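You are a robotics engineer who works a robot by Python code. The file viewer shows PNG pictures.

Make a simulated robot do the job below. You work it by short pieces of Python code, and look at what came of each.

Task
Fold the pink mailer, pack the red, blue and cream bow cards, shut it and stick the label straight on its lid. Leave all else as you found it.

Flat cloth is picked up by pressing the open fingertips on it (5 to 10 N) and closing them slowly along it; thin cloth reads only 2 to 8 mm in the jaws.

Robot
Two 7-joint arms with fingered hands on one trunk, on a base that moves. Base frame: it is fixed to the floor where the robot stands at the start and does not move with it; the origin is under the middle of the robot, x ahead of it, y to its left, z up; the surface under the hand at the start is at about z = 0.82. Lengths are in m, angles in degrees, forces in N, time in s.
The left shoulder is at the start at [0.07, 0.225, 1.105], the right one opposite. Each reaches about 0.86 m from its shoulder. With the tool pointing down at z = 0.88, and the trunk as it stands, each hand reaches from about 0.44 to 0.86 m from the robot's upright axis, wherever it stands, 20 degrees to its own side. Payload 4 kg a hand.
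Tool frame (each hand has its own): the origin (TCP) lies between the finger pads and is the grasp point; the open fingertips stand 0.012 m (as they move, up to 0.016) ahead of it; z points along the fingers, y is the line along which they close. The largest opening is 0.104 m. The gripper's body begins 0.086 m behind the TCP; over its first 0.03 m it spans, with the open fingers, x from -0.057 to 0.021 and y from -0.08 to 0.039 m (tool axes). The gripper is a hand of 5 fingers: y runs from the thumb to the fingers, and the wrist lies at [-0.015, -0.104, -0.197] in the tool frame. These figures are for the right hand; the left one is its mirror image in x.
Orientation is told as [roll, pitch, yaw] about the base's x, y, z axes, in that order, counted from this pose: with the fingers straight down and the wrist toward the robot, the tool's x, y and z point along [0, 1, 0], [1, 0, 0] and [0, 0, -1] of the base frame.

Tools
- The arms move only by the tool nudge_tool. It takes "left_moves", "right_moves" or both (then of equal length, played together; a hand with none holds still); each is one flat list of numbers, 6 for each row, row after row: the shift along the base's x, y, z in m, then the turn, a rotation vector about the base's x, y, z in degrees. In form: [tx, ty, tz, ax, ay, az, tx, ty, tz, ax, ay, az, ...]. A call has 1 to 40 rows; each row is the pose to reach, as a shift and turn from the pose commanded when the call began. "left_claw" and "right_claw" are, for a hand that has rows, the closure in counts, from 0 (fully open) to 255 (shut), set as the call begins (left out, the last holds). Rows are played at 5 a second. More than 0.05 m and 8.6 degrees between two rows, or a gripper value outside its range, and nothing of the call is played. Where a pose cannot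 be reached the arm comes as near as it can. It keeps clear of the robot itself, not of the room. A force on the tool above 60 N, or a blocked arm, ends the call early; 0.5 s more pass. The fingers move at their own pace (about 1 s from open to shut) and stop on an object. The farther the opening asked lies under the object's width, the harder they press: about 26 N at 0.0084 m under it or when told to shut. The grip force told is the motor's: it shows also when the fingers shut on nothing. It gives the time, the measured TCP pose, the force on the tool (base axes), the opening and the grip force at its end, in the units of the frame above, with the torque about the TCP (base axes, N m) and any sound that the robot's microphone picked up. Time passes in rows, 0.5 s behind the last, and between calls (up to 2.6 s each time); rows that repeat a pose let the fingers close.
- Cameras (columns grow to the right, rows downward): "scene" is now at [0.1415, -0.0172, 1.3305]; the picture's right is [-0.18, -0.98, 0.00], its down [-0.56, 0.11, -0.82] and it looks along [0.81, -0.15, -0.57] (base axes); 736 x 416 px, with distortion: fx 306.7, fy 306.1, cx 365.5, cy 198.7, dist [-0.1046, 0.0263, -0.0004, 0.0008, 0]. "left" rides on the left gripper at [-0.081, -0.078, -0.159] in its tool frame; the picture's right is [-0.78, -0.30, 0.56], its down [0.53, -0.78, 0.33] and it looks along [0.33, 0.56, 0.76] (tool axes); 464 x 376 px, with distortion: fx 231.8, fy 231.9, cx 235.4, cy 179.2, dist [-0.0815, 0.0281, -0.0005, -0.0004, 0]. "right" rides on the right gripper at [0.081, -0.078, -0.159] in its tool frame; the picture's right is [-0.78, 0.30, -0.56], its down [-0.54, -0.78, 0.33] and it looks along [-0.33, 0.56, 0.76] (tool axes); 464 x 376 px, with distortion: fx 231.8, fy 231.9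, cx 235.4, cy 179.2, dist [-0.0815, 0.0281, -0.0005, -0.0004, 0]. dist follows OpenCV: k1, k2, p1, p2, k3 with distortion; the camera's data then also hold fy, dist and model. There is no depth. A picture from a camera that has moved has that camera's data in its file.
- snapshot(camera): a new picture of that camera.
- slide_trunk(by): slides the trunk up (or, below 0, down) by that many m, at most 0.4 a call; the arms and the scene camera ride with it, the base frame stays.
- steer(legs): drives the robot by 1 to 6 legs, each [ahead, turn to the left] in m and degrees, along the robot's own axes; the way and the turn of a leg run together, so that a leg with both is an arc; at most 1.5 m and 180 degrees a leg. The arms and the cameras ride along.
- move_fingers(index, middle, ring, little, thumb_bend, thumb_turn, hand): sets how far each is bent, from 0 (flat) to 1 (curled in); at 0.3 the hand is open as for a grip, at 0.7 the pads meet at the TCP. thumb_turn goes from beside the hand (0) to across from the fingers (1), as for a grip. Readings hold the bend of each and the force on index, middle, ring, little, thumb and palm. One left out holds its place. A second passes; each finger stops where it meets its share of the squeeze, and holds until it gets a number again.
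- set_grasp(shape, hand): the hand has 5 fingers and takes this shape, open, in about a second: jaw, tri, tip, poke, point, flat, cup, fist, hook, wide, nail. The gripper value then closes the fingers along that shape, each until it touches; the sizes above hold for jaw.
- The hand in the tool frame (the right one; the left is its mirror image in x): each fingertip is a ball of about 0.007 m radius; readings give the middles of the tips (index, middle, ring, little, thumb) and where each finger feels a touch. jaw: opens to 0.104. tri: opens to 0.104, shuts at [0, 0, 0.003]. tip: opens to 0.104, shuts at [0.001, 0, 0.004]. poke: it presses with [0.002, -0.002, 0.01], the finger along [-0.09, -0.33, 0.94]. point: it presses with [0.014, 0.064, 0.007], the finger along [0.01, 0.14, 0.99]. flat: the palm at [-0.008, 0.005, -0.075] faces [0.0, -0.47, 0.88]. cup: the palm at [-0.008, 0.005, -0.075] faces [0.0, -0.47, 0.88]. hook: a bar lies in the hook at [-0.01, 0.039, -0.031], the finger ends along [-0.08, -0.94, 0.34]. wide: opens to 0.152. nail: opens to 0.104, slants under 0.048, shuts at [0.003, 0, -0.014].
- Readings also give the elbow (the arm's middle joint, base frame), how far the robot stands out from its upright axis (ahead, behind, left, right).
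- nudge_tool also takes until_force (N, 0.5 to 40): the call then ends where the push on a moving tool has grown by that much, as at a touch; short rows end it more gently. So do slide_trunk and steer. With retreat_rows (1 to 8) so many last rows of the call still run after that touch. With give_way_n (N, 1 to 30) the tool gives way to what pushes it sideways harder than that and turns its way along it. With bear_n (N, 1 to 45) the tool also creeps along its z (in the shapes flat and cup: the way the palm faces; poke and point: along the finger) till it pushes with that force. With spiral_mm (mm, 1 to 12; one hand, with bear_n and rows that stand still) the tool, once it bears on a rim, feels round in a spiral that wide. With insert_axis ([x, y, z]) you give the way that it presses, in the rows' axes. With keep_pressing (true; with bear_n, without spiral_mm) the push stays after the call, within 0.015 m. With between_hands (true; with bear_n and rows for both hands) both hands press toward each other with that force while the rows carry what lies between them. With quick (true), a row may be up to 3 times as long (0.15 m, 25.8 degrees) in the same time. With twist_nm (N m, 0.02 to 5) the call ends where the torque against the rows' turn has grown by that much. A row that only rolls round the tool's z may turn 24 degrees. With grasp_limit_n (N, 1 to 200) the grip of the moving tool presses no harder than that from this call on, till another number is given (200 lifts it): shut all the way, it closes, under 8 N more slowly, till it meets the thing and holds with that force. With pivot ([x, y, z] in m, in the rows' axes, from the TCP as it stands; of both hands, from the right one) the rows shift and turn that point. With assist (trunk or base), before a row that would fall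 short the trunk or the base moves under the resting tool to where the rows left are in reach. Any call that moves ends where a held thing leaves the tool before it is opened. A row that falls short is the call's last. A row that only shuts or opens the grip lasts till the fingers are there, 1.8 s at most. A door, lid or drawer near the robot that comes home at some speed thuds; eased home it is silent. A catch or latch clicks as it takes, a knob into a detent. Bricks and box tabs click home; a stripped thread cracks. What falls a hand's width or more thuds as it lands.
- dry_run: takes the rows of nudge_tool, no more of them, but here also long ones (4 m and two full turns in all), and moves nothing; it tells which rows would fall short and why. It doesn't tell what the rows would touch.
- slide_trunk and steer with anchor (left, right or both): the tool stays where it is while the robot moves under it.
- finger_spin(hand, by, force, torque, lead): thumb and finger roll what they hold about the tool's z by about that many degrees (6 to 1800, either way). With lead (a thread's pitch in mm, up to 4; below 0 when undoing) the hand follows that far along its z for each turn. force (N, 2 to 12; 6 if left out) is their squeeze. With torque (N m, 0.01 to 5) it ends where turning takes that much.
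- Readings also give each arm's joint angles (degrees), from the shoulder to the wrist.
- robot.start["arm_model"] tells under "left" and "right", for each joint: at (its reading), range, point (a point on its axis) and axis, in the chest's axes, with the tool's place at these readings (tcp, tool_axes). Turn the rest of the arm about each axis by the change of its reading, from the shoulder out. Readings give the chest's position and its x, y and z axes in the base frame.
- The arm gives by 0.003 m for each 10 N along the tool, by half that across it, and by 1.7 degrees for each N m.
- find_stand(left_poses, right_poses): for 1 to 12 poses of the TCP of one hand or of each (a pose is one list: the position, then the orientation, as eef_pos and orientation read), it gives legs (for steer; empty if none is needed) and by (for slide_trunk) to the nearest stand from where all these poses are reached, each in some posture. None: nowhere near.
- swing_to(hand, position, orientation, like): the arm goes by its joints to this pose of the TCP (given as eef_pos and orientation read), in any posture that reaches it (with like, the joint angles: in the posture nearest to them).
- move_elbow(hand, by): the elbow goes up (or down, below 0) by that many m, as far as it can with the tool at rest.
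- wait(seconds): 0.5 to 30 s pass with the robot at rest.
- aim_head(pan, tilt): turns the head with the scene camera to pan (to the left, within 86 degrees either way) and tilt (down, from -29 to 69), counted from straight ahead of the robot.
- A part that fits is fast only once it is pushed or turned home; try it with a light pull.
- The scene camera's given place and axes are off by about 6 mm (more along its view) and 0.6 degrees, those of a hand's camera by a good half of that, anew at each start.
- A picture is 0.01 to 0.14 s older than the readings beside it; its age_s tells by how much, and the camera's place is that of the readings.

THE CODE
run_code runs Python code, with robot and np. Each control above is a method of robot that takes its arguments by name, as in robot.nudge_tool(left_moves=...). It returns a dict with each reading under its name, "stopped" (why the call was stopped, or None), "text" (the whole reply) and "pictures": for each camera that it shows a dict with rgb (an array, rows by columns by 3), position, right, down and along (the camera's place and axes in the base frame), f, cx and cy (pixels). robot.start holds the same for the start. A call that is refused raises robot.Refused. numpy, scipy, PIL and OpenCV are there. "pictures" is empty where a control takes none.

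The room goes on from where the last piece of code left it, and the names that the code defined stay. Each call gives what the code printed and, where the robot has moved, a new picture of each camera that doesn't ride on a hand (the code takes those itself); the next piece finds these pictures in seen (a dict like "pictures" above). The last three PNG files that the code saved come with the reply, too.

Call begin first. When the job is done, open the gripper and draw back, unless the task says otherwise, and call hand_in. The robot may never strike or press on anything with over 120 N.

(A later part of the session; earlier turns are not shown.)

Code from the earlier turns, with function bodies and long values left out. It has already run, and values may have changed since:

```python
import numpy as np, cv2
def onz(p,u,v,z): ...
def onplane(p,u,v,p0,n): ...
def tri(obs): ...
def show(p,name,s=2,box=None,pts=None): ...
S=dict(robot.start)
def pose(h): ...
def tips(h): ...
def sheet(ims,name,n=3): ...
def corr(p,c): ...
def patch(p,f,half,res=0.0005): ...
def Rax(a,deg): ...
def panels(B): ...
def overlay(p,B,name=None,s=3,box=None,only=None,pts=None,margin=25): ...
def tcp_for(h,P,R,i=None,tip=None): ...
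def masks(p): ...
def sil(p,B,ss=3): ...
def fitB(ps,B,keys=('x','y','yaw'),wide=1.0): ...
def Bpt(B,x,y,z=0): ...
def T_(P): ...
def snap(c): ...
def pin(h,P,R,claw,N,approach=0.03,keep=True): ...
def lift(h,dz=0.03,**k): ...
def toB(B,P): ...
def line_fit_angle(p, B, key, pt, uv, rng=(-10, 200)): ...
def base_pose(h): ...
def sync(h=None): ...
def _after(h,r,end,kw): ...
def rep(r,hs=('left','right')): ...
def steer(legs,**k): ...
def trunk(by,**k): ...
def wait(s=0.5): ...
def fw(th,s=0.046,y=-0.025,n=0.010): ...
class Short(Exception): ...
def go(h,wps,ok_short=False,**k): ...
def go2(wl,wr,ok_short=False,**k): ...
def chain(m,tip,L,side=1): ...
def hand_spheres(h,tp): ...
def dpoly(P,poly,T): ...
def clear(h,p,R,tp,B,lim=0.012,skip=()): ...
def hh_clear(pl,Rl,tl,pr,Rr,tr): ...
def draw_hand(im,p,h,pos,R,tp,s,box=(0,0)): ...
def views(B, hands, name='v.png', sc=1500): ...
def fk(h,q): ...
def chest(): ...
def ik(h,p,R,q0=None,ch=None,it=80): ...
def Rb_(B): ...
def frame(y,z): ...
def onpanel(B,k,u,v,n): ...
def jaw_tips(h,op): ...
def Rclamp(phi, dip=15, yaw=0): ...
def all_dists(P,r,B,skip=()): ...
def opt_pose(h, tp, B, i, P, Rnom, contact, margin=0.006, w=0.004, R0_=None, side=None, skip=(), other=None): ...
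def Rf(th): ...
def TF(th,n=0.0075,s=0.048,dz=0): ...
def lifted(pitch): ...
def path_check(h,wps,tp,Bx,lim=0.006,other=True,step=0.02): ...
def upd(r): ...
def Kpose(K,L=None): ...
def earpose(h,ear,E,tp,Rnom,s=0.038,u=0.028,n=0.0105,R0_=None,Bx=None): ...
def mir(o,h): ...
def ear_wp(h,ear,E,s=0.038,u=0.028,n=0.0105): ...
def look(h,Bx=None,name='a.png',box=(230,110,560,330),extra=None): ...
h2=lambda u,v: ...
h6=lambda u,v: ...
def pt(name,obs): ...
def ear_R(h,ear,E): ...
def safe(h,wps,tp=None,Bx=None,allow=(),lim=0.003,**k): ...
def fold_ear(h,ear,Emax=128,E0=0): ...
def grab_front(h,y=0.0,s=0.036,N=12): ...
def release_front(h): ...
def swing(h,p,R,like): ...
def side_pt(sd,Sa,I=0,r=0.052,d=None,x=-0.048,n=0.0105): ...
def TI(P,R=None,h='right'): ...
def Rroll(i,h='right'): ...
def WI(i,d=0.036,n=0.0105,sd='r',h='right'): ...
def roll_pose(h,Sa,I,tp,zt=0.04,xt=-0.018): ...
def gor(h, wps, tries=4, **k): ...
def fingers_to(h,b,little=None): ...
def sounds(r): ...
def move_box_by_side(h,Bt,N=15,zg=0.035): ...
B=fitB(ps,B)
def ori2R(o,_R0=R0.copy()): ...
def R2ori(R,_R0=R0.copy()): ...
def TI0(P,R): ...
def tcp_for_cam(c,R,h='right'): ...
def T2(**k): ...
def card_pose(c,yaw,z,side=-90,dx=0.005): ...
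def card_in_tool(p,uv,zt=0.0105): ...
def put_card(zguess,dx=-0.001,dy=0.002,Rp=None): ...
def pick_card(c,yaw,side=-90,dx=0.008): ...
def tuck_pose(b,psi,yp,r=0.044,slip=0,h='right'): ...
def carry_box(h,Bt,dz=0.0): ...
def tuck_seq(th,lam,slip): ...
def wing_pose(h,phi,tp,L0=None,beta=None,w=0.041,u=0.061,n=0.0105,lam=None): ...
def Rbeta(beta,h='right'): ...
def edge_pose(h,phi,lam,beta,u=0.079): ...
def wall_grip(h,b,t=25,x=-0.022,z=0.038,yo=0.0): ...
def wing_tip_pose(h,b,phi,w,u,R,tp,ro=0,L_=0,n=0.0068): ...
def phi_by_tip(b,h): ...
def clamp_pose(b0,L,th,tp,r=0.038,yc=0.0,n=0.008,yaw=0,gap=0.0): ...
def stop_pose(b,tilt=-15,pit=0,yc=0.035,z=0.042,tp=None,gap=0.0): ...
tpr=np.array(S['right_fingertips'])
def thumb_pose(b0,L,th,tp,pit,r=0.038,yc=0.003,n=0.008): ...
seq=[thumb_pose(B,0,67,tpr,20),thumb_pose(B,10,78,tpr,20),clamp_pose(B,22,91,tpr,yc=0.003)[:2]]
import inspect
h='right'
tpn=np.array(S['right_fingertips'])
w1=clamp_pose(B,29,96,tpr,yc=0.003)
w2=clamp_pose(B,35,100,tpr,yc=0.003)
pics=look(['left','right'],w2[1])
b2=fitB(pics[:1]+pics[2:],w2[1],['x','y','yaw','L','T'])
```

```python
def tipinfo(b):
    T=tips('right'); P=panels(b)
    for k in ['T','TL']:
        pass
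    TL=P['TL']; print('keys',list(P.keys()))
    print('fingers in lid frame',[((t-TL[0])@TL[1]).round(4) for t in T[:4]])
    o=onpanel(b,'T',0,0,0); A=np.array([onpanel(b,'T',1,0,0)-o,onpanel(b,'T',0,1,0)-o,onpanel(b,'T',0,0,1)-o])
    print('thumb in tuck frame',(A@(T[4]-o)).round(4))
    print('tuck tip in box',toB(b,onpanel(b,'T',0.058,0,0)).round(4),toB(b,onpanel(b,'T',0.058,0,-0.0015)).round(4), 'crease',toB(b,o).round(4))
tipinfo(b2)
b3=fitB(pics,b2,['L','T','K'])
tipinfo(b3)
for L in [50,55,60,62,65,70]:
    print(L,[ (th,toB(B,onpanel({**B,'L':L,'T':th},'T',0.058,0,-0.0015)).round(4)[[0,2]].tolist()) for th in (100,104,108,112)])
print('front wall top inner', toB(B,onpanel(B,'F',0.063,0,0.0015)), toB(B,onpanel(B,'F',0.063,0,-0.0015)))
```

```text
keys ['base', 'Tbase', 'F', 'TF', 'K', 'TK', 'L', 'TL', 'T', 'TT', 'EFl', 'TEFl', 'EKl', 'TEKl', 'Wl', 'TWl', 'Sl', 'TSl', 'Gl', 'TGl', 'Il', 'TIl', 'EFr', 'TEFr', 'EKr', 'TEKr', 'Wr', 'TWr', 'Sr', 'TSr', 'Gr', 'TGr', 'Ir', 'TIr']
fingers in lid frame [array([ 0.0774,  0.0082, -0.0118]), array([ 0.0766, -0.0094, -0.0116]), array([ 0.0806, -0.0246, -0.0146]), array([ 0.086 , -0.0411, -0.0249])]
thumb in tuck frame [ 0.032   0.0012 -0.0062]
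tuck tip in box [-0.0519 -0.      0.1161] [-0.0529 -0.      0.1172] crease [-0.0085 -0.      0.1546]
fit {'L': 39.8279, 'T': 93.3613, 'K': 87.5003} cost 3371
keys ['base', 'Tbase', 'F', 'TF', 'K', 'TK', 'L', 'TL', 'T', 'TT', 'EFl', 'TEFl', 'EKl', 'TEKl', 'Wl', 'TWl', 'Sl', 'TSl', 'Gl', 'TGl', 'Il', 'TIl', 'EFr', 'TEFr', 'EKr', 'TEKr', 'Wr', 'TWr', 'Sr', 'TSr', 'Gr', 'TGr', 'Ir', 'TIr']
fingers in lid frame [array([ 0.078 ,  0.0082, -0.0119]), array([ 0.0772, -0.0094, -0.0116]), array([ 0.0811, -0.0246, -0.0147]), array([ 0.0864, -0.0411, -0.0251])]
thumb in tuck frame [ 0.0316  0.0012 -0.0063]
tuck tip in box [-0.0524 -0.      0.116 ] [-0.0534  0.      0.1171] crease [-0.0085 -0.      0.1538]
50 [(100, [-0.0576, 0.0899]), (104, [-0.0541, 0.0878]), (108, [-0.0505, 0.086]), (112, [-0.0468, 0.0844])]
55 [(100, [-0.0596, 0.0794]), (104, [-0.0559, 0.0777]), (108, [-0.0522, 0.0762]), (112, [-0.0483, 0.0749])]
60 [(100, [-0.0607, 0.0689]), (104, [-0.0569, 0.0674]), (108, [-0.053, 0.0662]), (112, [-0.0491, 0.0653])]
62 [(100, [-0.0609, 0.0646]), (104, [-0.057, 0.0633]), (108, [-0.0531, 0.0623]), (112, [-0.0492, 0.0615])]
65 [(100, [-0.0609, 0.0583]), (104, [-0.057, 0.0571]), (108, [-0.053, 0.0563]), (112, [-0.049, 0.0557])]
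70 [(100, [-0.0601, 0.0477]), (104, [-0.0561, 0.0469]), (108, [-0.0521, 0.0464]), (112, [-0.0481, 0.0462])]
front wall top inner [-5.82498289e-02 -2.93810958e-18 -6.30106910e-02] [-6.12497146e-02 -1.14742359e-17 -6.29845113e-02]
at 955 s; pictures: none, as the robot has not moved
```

```python
tpn=np.array(S['right_fingertips'])
def cp(L,T,r=0.032,gap=0.003): return clamp_pose(B,L,T,tpn,r=r,yc=0.0015,n=0.0063,gap=gap)
w0=cp(39,94); print(w0[0][0],w0[2],pose(h)[0])
ws=[cp(44,99),cp(48,103),cp(52,106)]
for w in ws: print(w[0][0].round(4),np.round(w[2],4))
print(path_check(h,[w[0] for w in ws],tpn,ws[-1][1],0.003))
r=gor(h,[w[0] for w in ws],step=0.004,astep=3,hold=2)
pics=look(['left','right'],ws[-1][1])
b2=fitB(pics[:1]+pics[2:],ws[-1][1],['x','y','yaw','L','T']); tipinfo(b2)
show(pics[0],'b.png',7,(320,180,450,300))
```

```text
[ 0.54477779 -0.02812756  0.95880179] (np.float64(6.535767654400077e-05), np.float64(8.25), np.float64(0.07485333504658082)) [ 0.54590604 -0.02853491  0.9609    ]
[ 0.5403 -0.0286  0.9507] [1.00e-04 2.75e+00 7.24e-02]
[ 0.5376 -0.0289  0.9439] [ 1.00e-04 -1.25e+00  7.01e-02]
[ 0.535  -0.0292  0.9374] [ 0.     -5.      0.0682]
{'T': ('thumb_tip', -4, 2), 'L': ('middle_tip', -1, 2)}
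t=956.8 stop=None
 r p=[0.5405 -0.0296 0.9507] o=[-0.1 3.0 6.5] F=[-1.3 -0.2 3.6] Fm=[-2.1 -0.1 3.3] open=0.0458 ff=[0.1, 0.1, 0.1, 0.1, 3.6, 0.0]
   touch [None, None, None, None, [0.0003, -0.026, 0.0075]]
t=957.7 stop=None
 r p=[0.5361 -0.0292 0.9432] o=[0.0 -1.0 6.4] F=[-1.5 0.2 3.5] Fm=[-1.9 0.1 3.3] open=0.0459 ff=[0.0, 0.1, 0.0, 0.0, 3.8, 0.0]
   touch [None, None, None, None, [0.0, -0.0258, 0.006]]
t=958.6 stop=None
 r p=[0.5332 -0.0300 0.9357] o=[0.3 -4.6 6.5] F=[-2.7 -0.8 3.9] Fm=[-2.6 -0.1 3.5] open=0.0465 ff=[0.1, 0.6, 0.1, 0.0, 3.7, 0.0]
   touch [None, [-0.0134, 0.0279, 0.0117], None, None, [0.0001, -0.0252, 0.0063]]
fit {'x': 0.5551, 'y': -0.0299, 'yaw': 6.47, 'L': 52.3857, 'T': 96.9538} cost 2881
keys ['base', 'Tbase', 'F', 'TF', 'K', 'TK', 'L', 'TL', 'T', 'TT', 'EFl', 'TEFl', 'EKl', 'TEKl', 'Wl', 'TWl', 'Sl', 'TSl', 'Gl', 'TGl', 'Il', 'TIl', 'EFr', 'TEFr', 'EKr', 'TEKr', 'Wr', 'TWr', 'Sr', 'TSr', 'Gr', 'TGr', 'Ir', 'TIr']
fingers in lid frame [array([ 0.072 ,  0.0086, -0.005 ]), array([ 0.0711, -0.009 , -0.0047]), array([ 0.0748, -0.0242, -0.008 ]), array([ 0.0796, -0.0408, -0.0186])]
thumb in tuck frame [ 0.0366  0.0024 -0.0046]
tuck tip in box [-0.06   -0.      0.0858] [-0.0613 -0.      0.0866] crease [-0.0291 -0.      0.1348]
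at 959 s; pictures: scene, a.png, b.png
```

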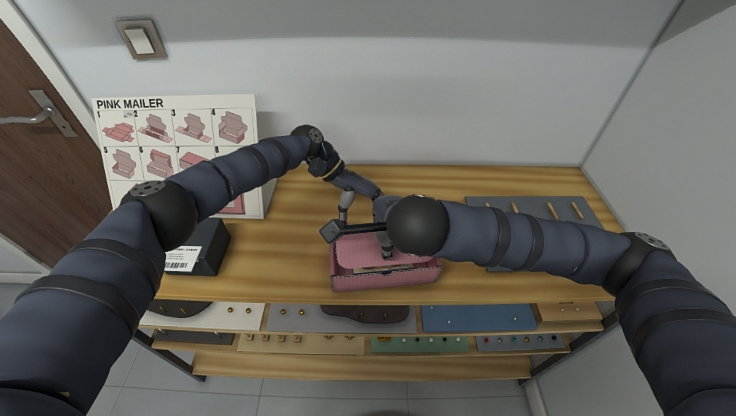

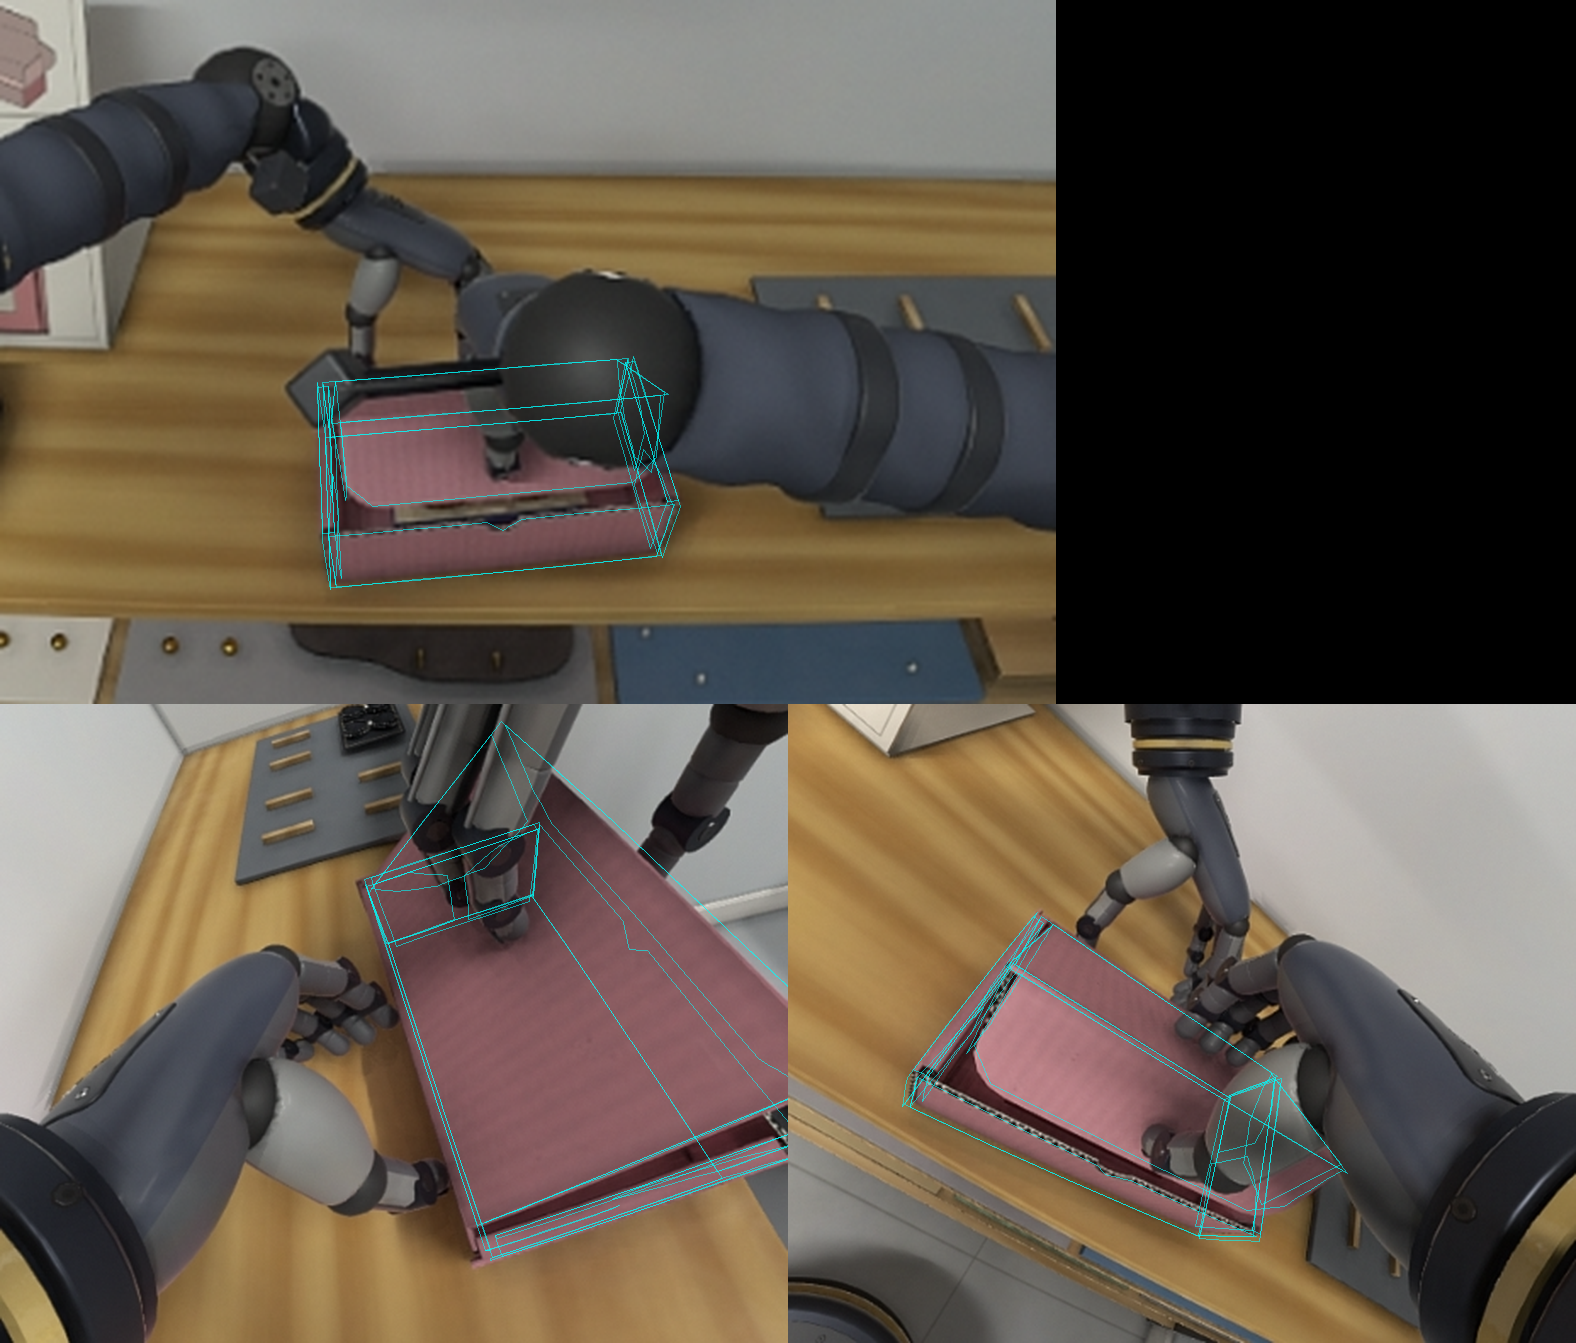

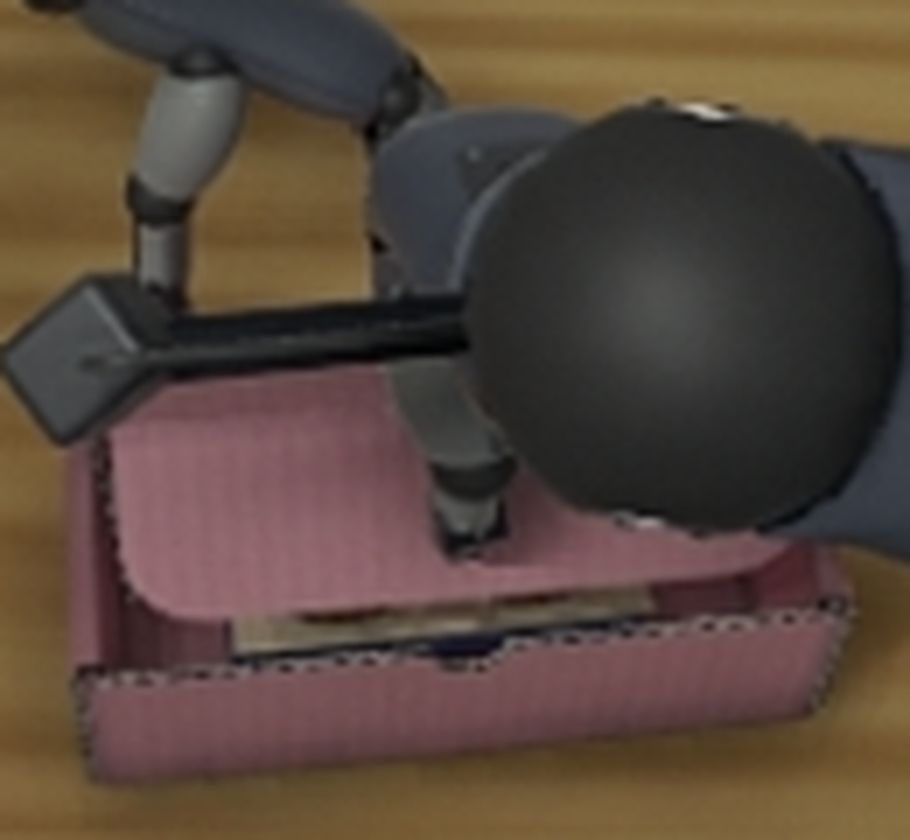

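```python
print(S['left_finger forces'],S['left_mean force'],S['left_touch'] if 'left_touch' in S else None)
print([toB(b2,t).round(4) for t in tips('left')])
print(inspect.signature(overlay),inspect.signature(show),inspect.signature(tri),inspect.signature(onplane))
show(pics[2],'b.png',4.5,(50,110,340,330))
show(pics[0],'c.png',9,(322,225,447,297))
```

```text
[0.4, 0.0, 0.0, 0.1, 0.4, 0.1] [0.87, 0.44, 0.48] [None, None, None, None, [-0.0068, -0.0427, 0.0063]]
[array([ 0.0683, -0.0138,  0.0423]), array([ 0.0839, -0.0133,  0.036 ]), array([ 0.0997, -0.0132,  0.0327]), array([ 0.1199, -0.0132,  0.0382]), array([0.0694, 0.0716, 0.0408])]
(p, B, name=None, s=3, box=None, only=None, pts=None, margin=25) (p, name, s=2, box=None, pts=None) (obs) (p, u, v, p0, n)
at 959 s; pictures: b.png, c.png
```

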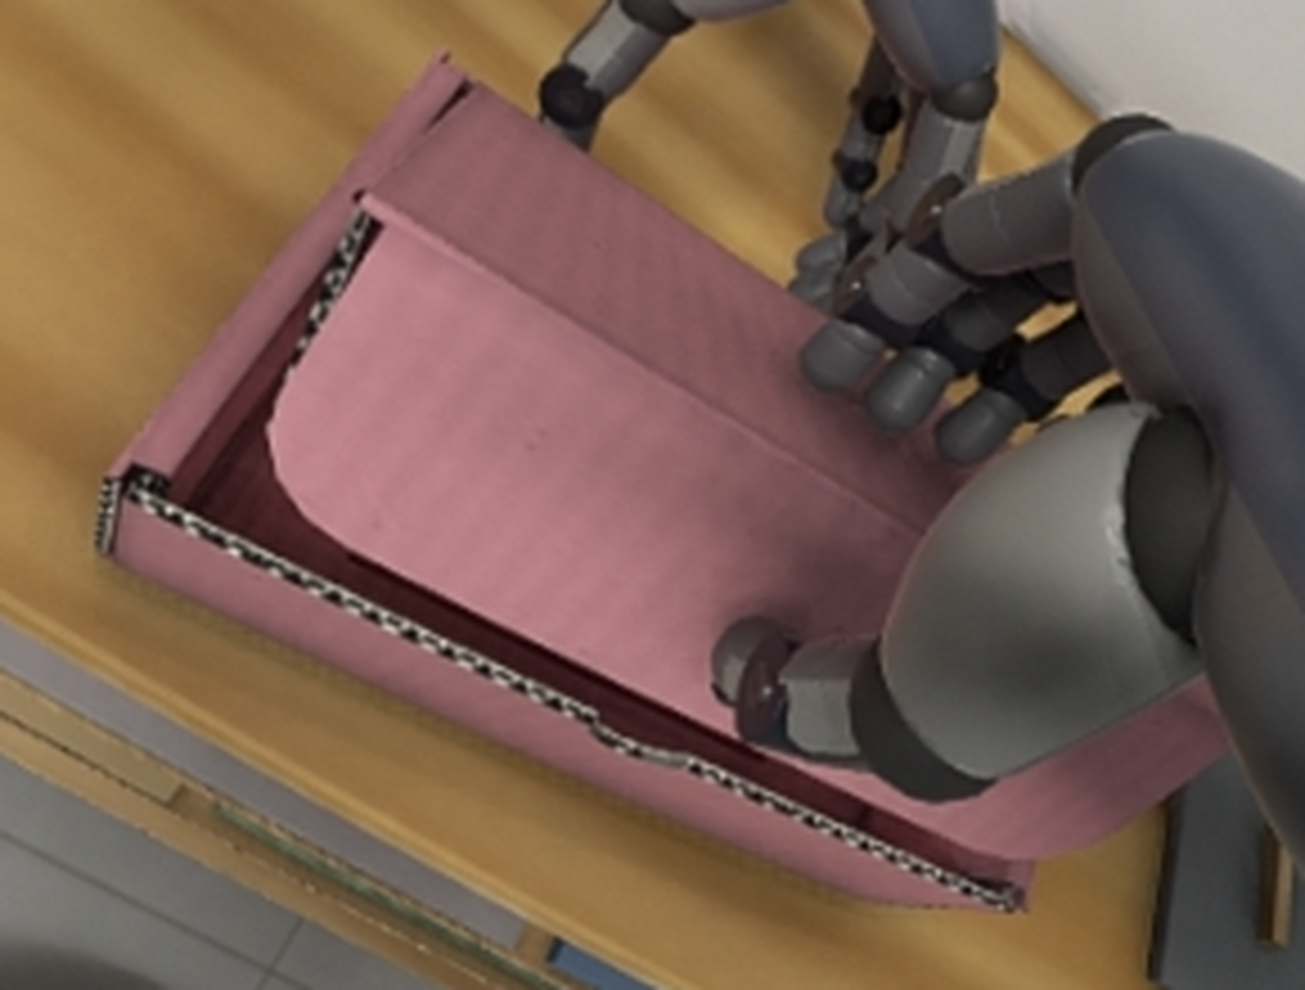

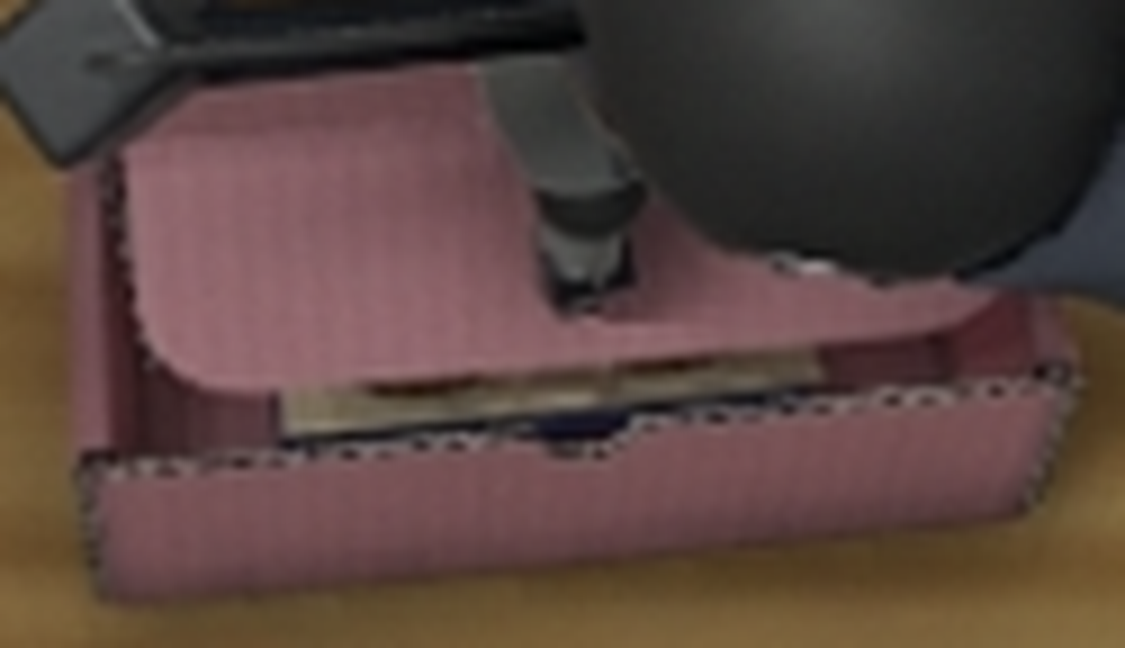

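```python
def xz(b,obs):
    A=[];c=[]
    for p,u,v in obs:
        P1=toB(b,onz(p,u,v,0.83));P2=toB(b,onz(p,u,v,0.95))
        d=(P2-P1)[[0,2]]; n=np.array([d[1],-d[0]]); n/=np.linalg.norm(n); A.append(n); c.append(n@P1[[0,2]])
    return np.linalg.lstsq(np.array(A),np.array(c),rcond=None)[0].round(4)
def cr(box,s,u,v): return (box[0]+u/s-0.5,box[1]+v/s-0.5)
bR=(50,110);bS=(322,225)
print('tuck',xz(b2,[(pics[2],*cr(bR,4.5,500,625)),(pics[0],*cr(bS,9,500,372))]))
print('wall',xz(b2,[(pics[2],*cr(bR,4.5,400,625)),(pics[0],*cr(bS,9,450,440))]))
print('crease',xz(b2,[(pics[2],*cr(bR,4.5,640,366)),(pics[0],*cr(bS,9,300,135))]))
for L,T in [(50,100),(50,103),(51,102),(52,104)]:
    b={**b2,'L':L,'T':T}; print(L,T,toB(b,onpanel(b,'T',0.058,0,-0.0015)).round(4),toB(b,onpanel(b,'T',0,0,-0.0015)).round(4))
b={**b2,'L':50.5,'T':103}; tipinfo(b)
overlay(pics[2],b,'b.png',4.5,(50,110,340,330)); overlay(pics[0],b,'c.png',9,(322,225,447,297))
```

```text
tuck [-0.059   0.0852]
wall [-0.0602  0.0616]
crease [-0.029   0.1331]
50 100 [-0.0576  0.      0.0899] [-0.0272 -0.      0.1393]
50 103 [-0.055   0.      0.0883] [-0.0273  0.      0.1392]
51 102 [-0.0563  0.      0.0868] [-0.0286  0.      0.1377]
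52 104 [-0.0549  0.      0.0838] [-0.0299  0.      0.1361]
keys ['base', 'Tbase', 'F', 'TF', 'K', 'TK', 'L', 'TL', 'T', 'TT', 'EFl', 'TEFl', 'EKl', 'TEKl', 'Wl', 'TWl', 'Sl', 'TSl', 'Gl', 'TGl', 'Il', 'TIl', 'EFr', 'TEFr', 'EKr', 'TEKr', 'Wr', 'TWr', 'Sr', 'TSr', 'Gr', 'TGr', 'Ir', 'TIr']
fingers in lid frame [array([ 0.0721,  0.0086, -0.0027]), array([ 0.0713, -0.009 , -0.0024]), array([ 0.0751, -0.0242, -0.0055]), array([ 0.0801, -0.0408, -0.016 ])]
thumb in tuck frame [ 0.0399  0.0024 -0.0081]
tuck tip in box [-0.0539 -0.      0.0866] [-0.0552 -0.      0.0873] crease [-0.0266 -0.      0.1378]
at 959 s; pictures: b.png, c.png
```

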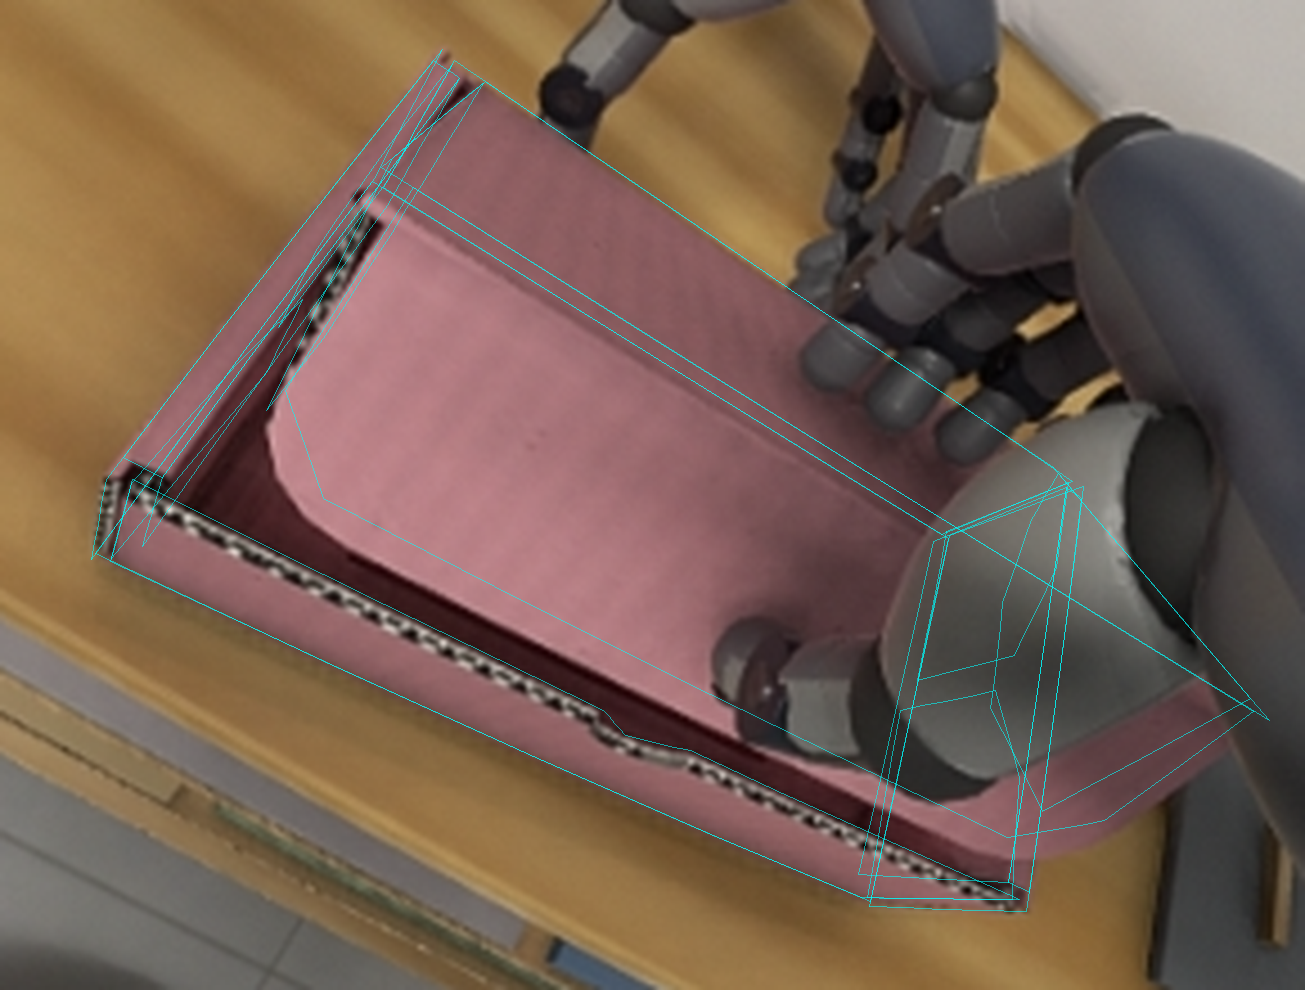

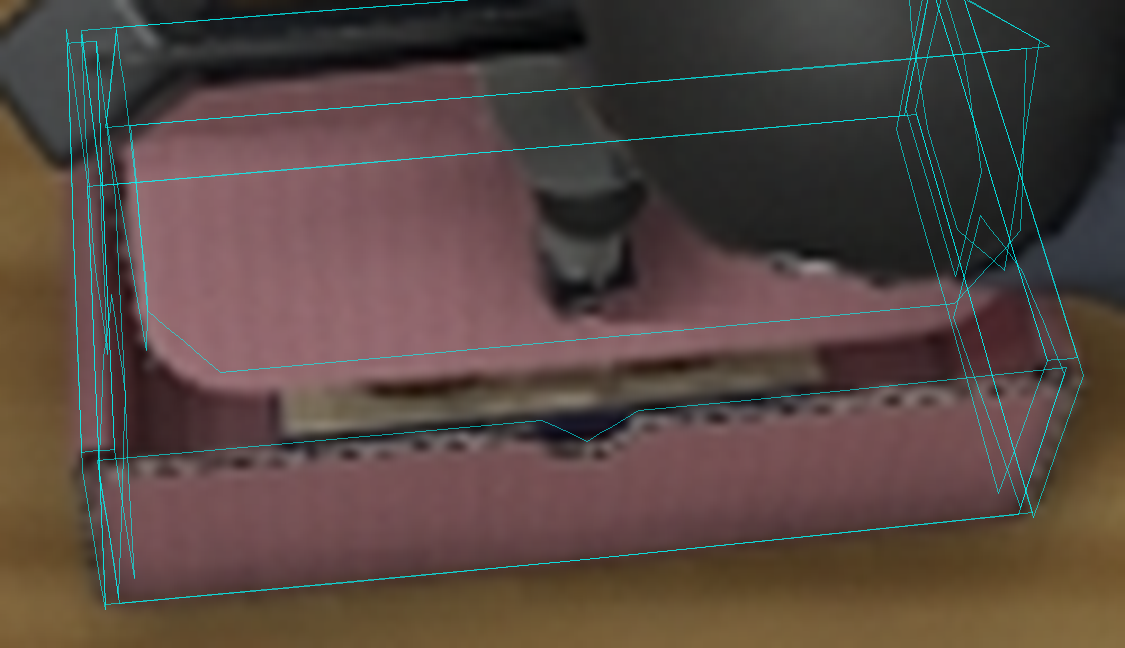

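```python
B.update(x=0.555,y=-0.0299,yaw=6.4)
b={**B,'L':53.3,'T':99.5}; tipinfo(b)
tpn=np.array(S['right_fingertips'])
def cp(L,T,r=0.0355,gap=0.0,n=0.0062,dx=0): return clamp_pose({**B,'x':B['x']+dx},L,T,tpn,r=r,yc=0.002,n=n,gap=gap)
w0=cp(53.3,99.5); print(w0[0][0],w0[2],pose(h)[0],base_pose(h)[0],R2ori(base_pose(h)[1]))
for L,T in [(54,103),(55,106),(56,108)]:
    w=cp(L,T); print(w[0][0].round(4),np.round(w[2],4))
```

```text
keys ['base', 'Tbase', 'F', 'TF', 'K', 'TK', 'L', 'TL', 'T', 'TT', 'EFl', 'TEFl', 'EKl', 'TEKl', 'Wl', 'TWl', 'Sl', 'TSl', 'Gl', 'TGl', 'Il', 'TIl', 'EFr', 'TEFr', 'EKr', 'TEKr', 'Wr', 'TWr', 'Sr', 'TSr', 'Gr', 'TGr', 'Ir', 'TIr']
fingers in lid frame [array([ 0.0718,  0.0086, -0.0062]), array([ 0.071 , -0.009 , -0.0059]), array([ 0.0746, -0.0242, -0.0093]), array([ 0.0791, -0.0408, -0.0199])]
thumb in tuck frame [ 0.0344  0.0023 -0.0064]
tuck tip in box [-0.0581 -0.      0.0825] [-0.0594 -0.      0.0833] crease [-0.0302 -0.      0.1334]
[ 0.53266892 -0.03039229  0.93551749] (np.float64(1.7730204421905274e-05), np.float64(-6.25), np.float64(0.07183421381457972)) [ 0.53315298 -0.0300179   0.9357    ] [ 0.53501176 -0.02920574  0.93743448] [-3.97569335e-16 -5.00000000e+00  6.30000000e+00]
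[ 0.5338 -0.0303  0.9331] [ 1.00e-04 -6.75e+00  6.95e-02]
[ 0.5346 -0.0302  0.9307] [ 1.00e-04 -7.75e+00  6.76e-02]
[ 0.535  -0.0301  0.9285] [ 0.     -8.5     0.0662]
at 959 s; pictures: none, as the robot has not moved
```

```python
def cp(L,T,r=0.0344,gap=-0.0005,n=0.0064,dx=0): return clamp_pose({**B,'x':B['x']+dx},L,T,tpn,r=r,yc=0.002,n=n,gap=gap)
w0=cp(53.3,99.5); off=base_pose(h)[0]-w0[0][0]; print(off,w0[2])
ws=[cp(54,103),cp(55,106,dx=0.0005),cp(56,108,dx=0.001)]
r=gor(h,[(w[0][0]+off,w[0][1]) for w in ws],step=0.003,astep=2,hold=2)
print(S['left_finger forces'],S['left_mean force'])
pics=look(['left','right'],ws[-1][1])
b2=fitB(pics[:1]+pics[2:],ws[-1][1],['x','y','yaw'])
show(pics[2],'b.png',4.5,(50,110,340,330))
show(pics[0],'c.png',9,(322,225,447,297))
```

```text
[0.00178499 0.00112398 0.00179092] (np.float64(6.641492223662376e-06), np.float64(-4.5), np.float64(0.07094336257512682))
t=959.3 stop=None
 r p=[0.5353 -0.0299 0.9345] o=[0.3 -5.0 6.6] F=[-3.0 0.2 3.9] Fm=[-2.8 -0.5 4.5] open=0.0464 ff=[0.1, 1.3, 0.0, 0.0, 4.1, 0.0]
   touch [None, [-0.0143, 0.0276, 0.0121], None, None, [0.0011, -0.0273, 0.006]]
t=960.0 stop=None
 r p=[0.5352 -0.0294 0.9323] o=[0.1 -5.6 6.7] F=[-3.5 -0.5 3.8] Fm=[-3.6 -0.7 4.4] open=0.0455 ff=[0.1, 1.0, 0.0, 0.0, 4.6, 0.0]
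   touch [None, [-0.0129, 0.0278, 0.0119], None, None, [0.0002, -0.0266, 0.0065]]
t=960.9 stop=None
 r p=[0.5366 -0.0285 0.9308] o=[-0.1 -6.5 6.8] F=[-2.6 -0.5 3.2] Fm=[-3.4 0.1 3.3] open=0.0456 ff=[0.1, 1.0, 0.1, 0.0, 4.3, 0.0]
   touch [None, [-0.0117, 0.0278, 0.0119], None, None, [-0.0002, -0.0245, 0.0043]]
[1.6, 0.1, 0.1, 0.0, 0.3, 0.0] [2.35, -0.31, -0.11]
fit {'x': 0.5549, 'y': -0.0292, 'yaw': 6.4955} cost 2855
at 961 s; pictures: scene, a.png, b.png, c.png
```

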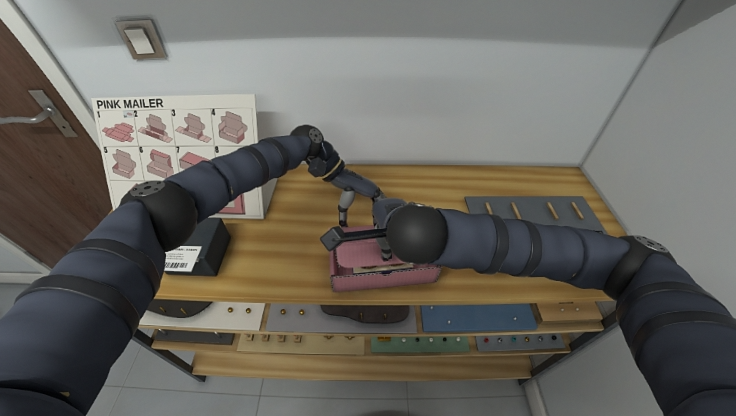

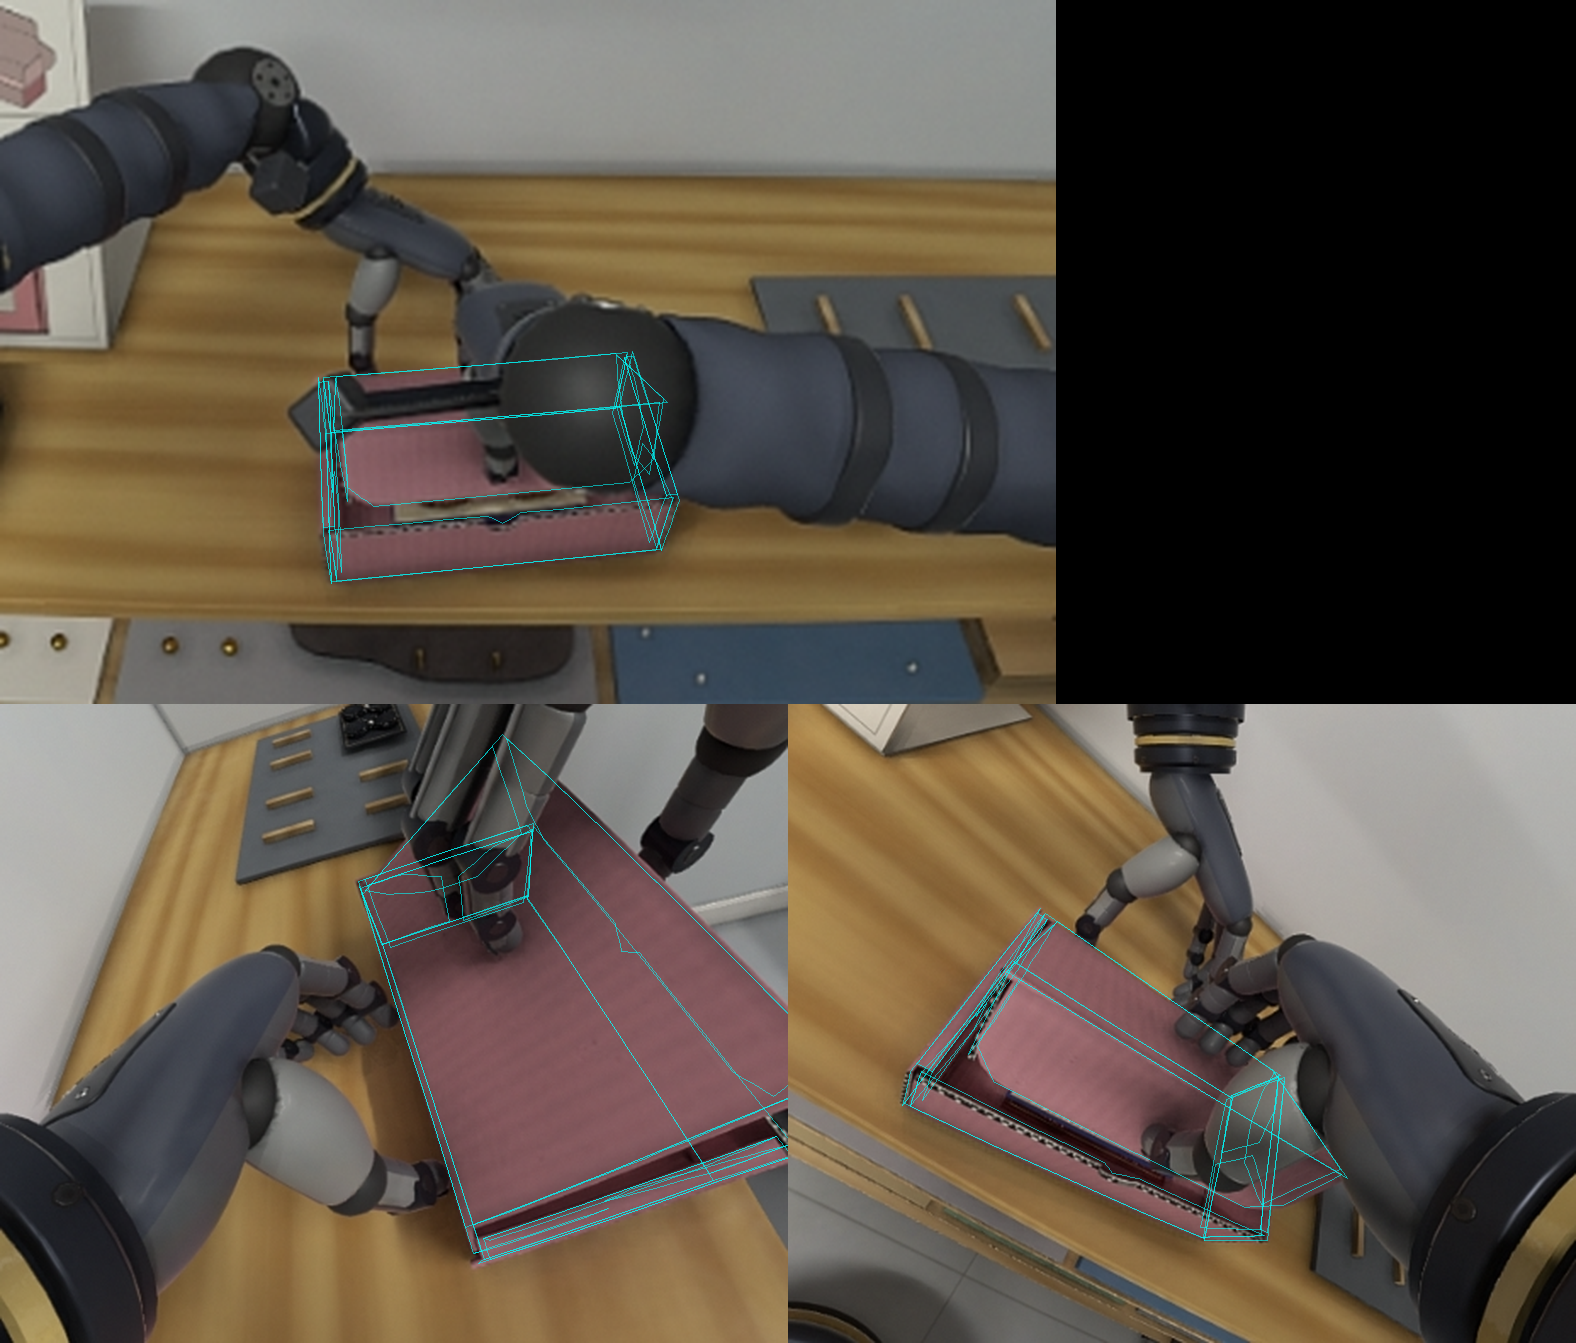

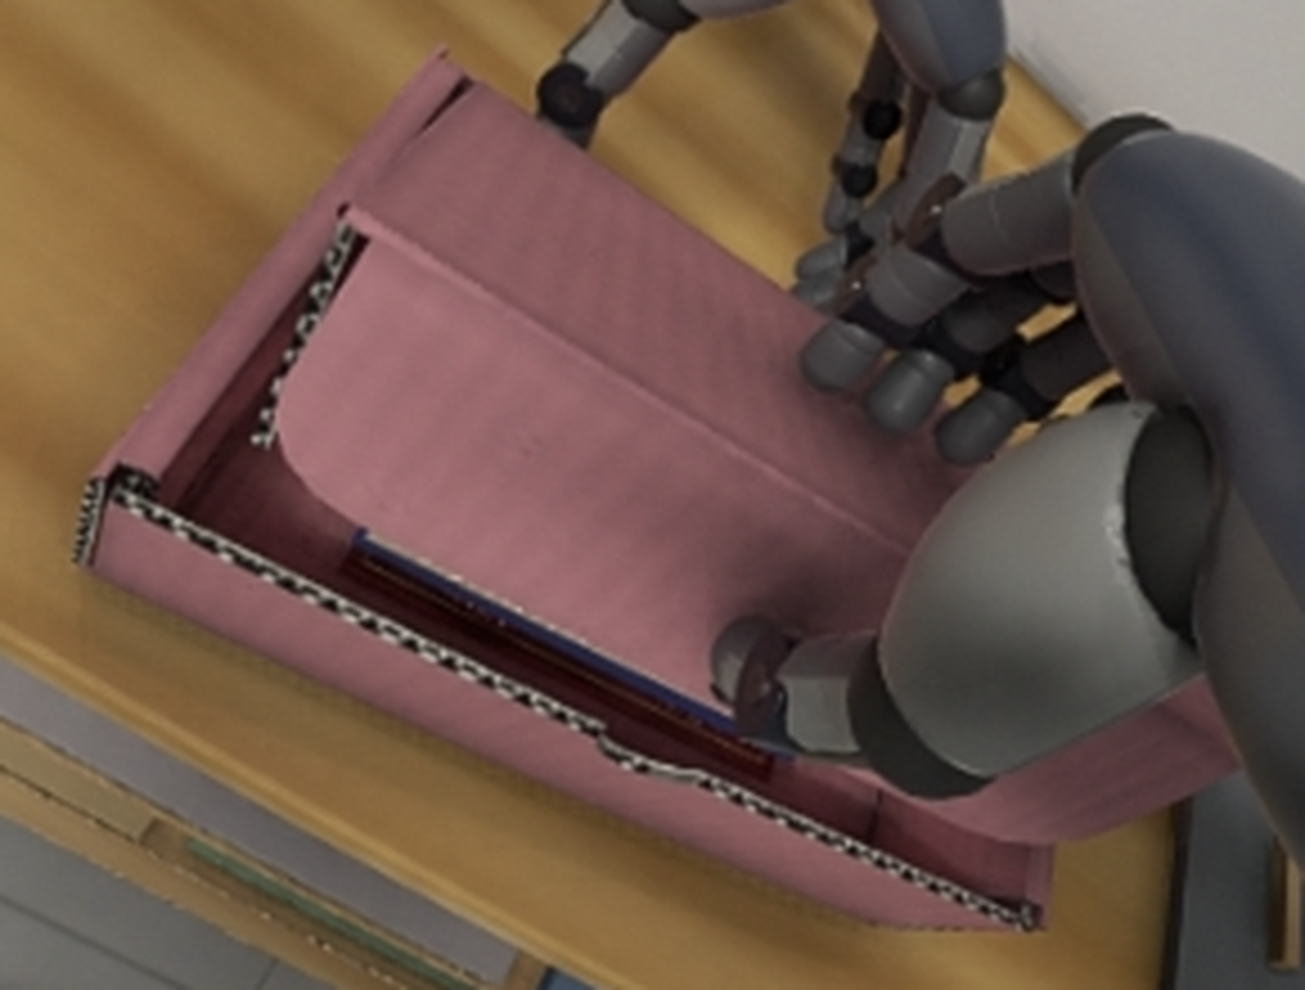

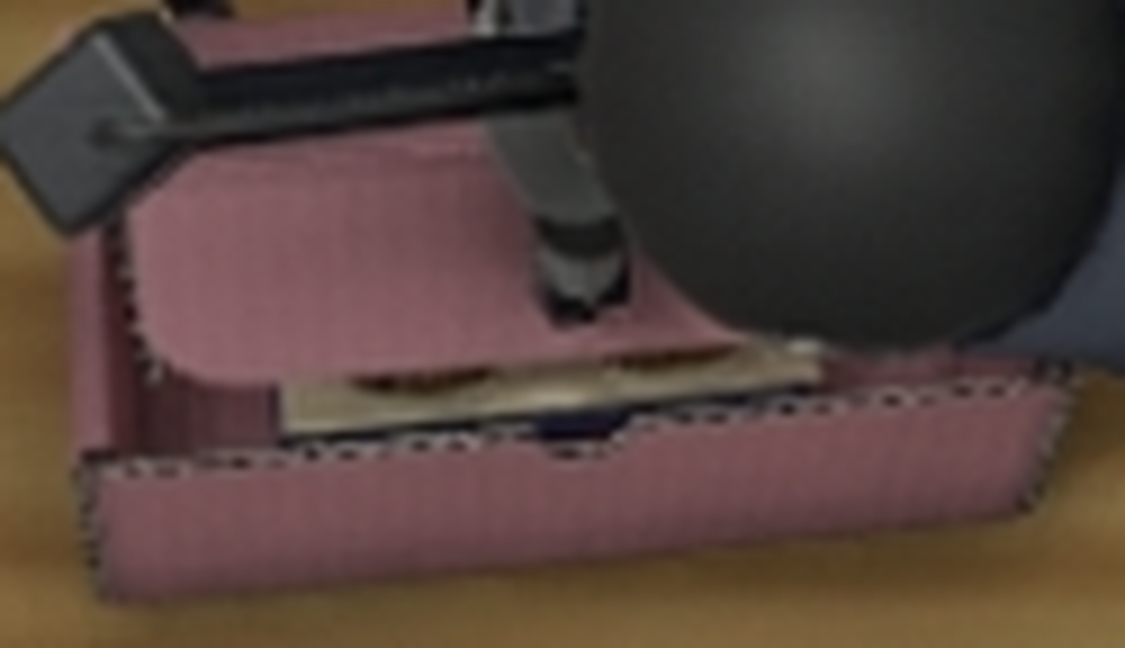

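```python
print('tuck',xz(b2,[(pics[2],*cr(bR,4.5,500,597)),(pics[0],*cr(bS,9,500,362))]))
ws=[cp(59,108,dx=0.0005),cp(62,107.5,dx=0.0005),cp(65,107,dx=0.0005),cp(68,106.5,dx=0.0005)]
for w in ws: print(np.round(w[2],3), toB(B,w[0][0]+w[0][1]@tpn[4]).round(4))
print(path_check(h,[w[0] for w in ws],tpn,ws[-1][1],0.003))
r=gor(h,[(w[0][0]+off,w[0][1]) for w in ws],step=0.003,astep=2,hold=1)
print(S['left_finger forces'],S['left_mean force'])
pics=look(['left','right'],ws[-1][1])
b2=fitB(pics[:1]+pics[2:],ws[-1][1],['x','y','yaw'])
show(pics[2],'b.png',4.5,(50,110,340,350))
```

```text
tuck [-0.0507  0.0758]
[ 0.    -9.75   0.065] [-0.0512  0.0019  0.0923]
[  0.    -13.      0.066] [-0.053   0.0019  0.0865]
[  0.    -16.      0.066] [-0.0544  0.0019  0.0806]
[  0.    -19.      0.067] [-0.0555  0.0019  0.0746]
{'T': ('thumb_tip', -6, 0), 'L': ('middle_tip', -5, 3)}
t=961.8 stop=None
 r p=[0.5337 -0.0298 0.9261] o=[0.0 -9.4 6.4] F=[-3.2 -0.8 3.8] open=0.0461 ff=[0.2, 1.0, 0.0, 0.0, 4.4, 0.0]
   touch [[0.0063, 0.0261, 0.0077], [-0.0136, 0.0294, 0.0116], None, None, [0.0006, -0.0245, 0.0048]]
t=962.8 stop=None
 r p=[0.5321 -0.0297 0.9213] o=[-0.1 -12.6 6.6] F=[-3.5 -0.1 2.1] open=0.0457 ff=[0.2, 1.0, 0.1, 0.0, 3.4, 0.0]
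   touch [None, [-0.0137, 0.0286, 0.012], None, None, [-0.0003, -0.0247, 0.0055]]
t=963.6 stop=None
 r p=[0.5297 -0.0300 0.9178] o=[0.2 -15.9 6.7] F=[-2.1 -1.1 2.5] open=0.0457 ff=[0.0, 1.4, 0.0, 0.0, 3.0, 0.0]
   touch [None, [-0.0129, 0.0281, 0.0118], None, None, [0.0001, -0.0252, 0.0056]]
t=964.3 stop=None
 r p=[0.5285 -0.0302 0.9132] o=[0.2 -18.9 6.2] F=[-1.5 -0.2 2.4] open=0.0465 ff=[0.2, 2.2, 0.0, 0.0, 3.0, 0.1]
   touch [None, [-0.0146, 0.0291, 0.0124], None, None, [0.0001, -0.025, 0.0055]]
Traceback (most recent call last):
  File "code181", line 6, in <module>
    print(S['left_finger forces'],S['left_mean force'])
                                  ~^^^^^^^^^^^^^^^^^^^
KeyError: 'left_mean force'
at 964 s; pictures: scene
```

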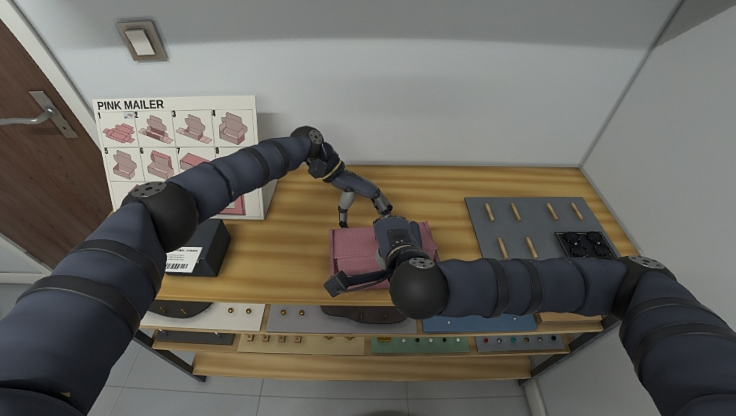

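```python
print(S['left_finger forces'])
pics=look(['left','right'],ws[-1][1])
show(pics[2],'b.png',4.5,(50,110,340,350))
```

```text
[2.1, 0.0, 0.1, 0.0, 0.2, 0.0]
at 964 s; pictures: a.png, b.png
```

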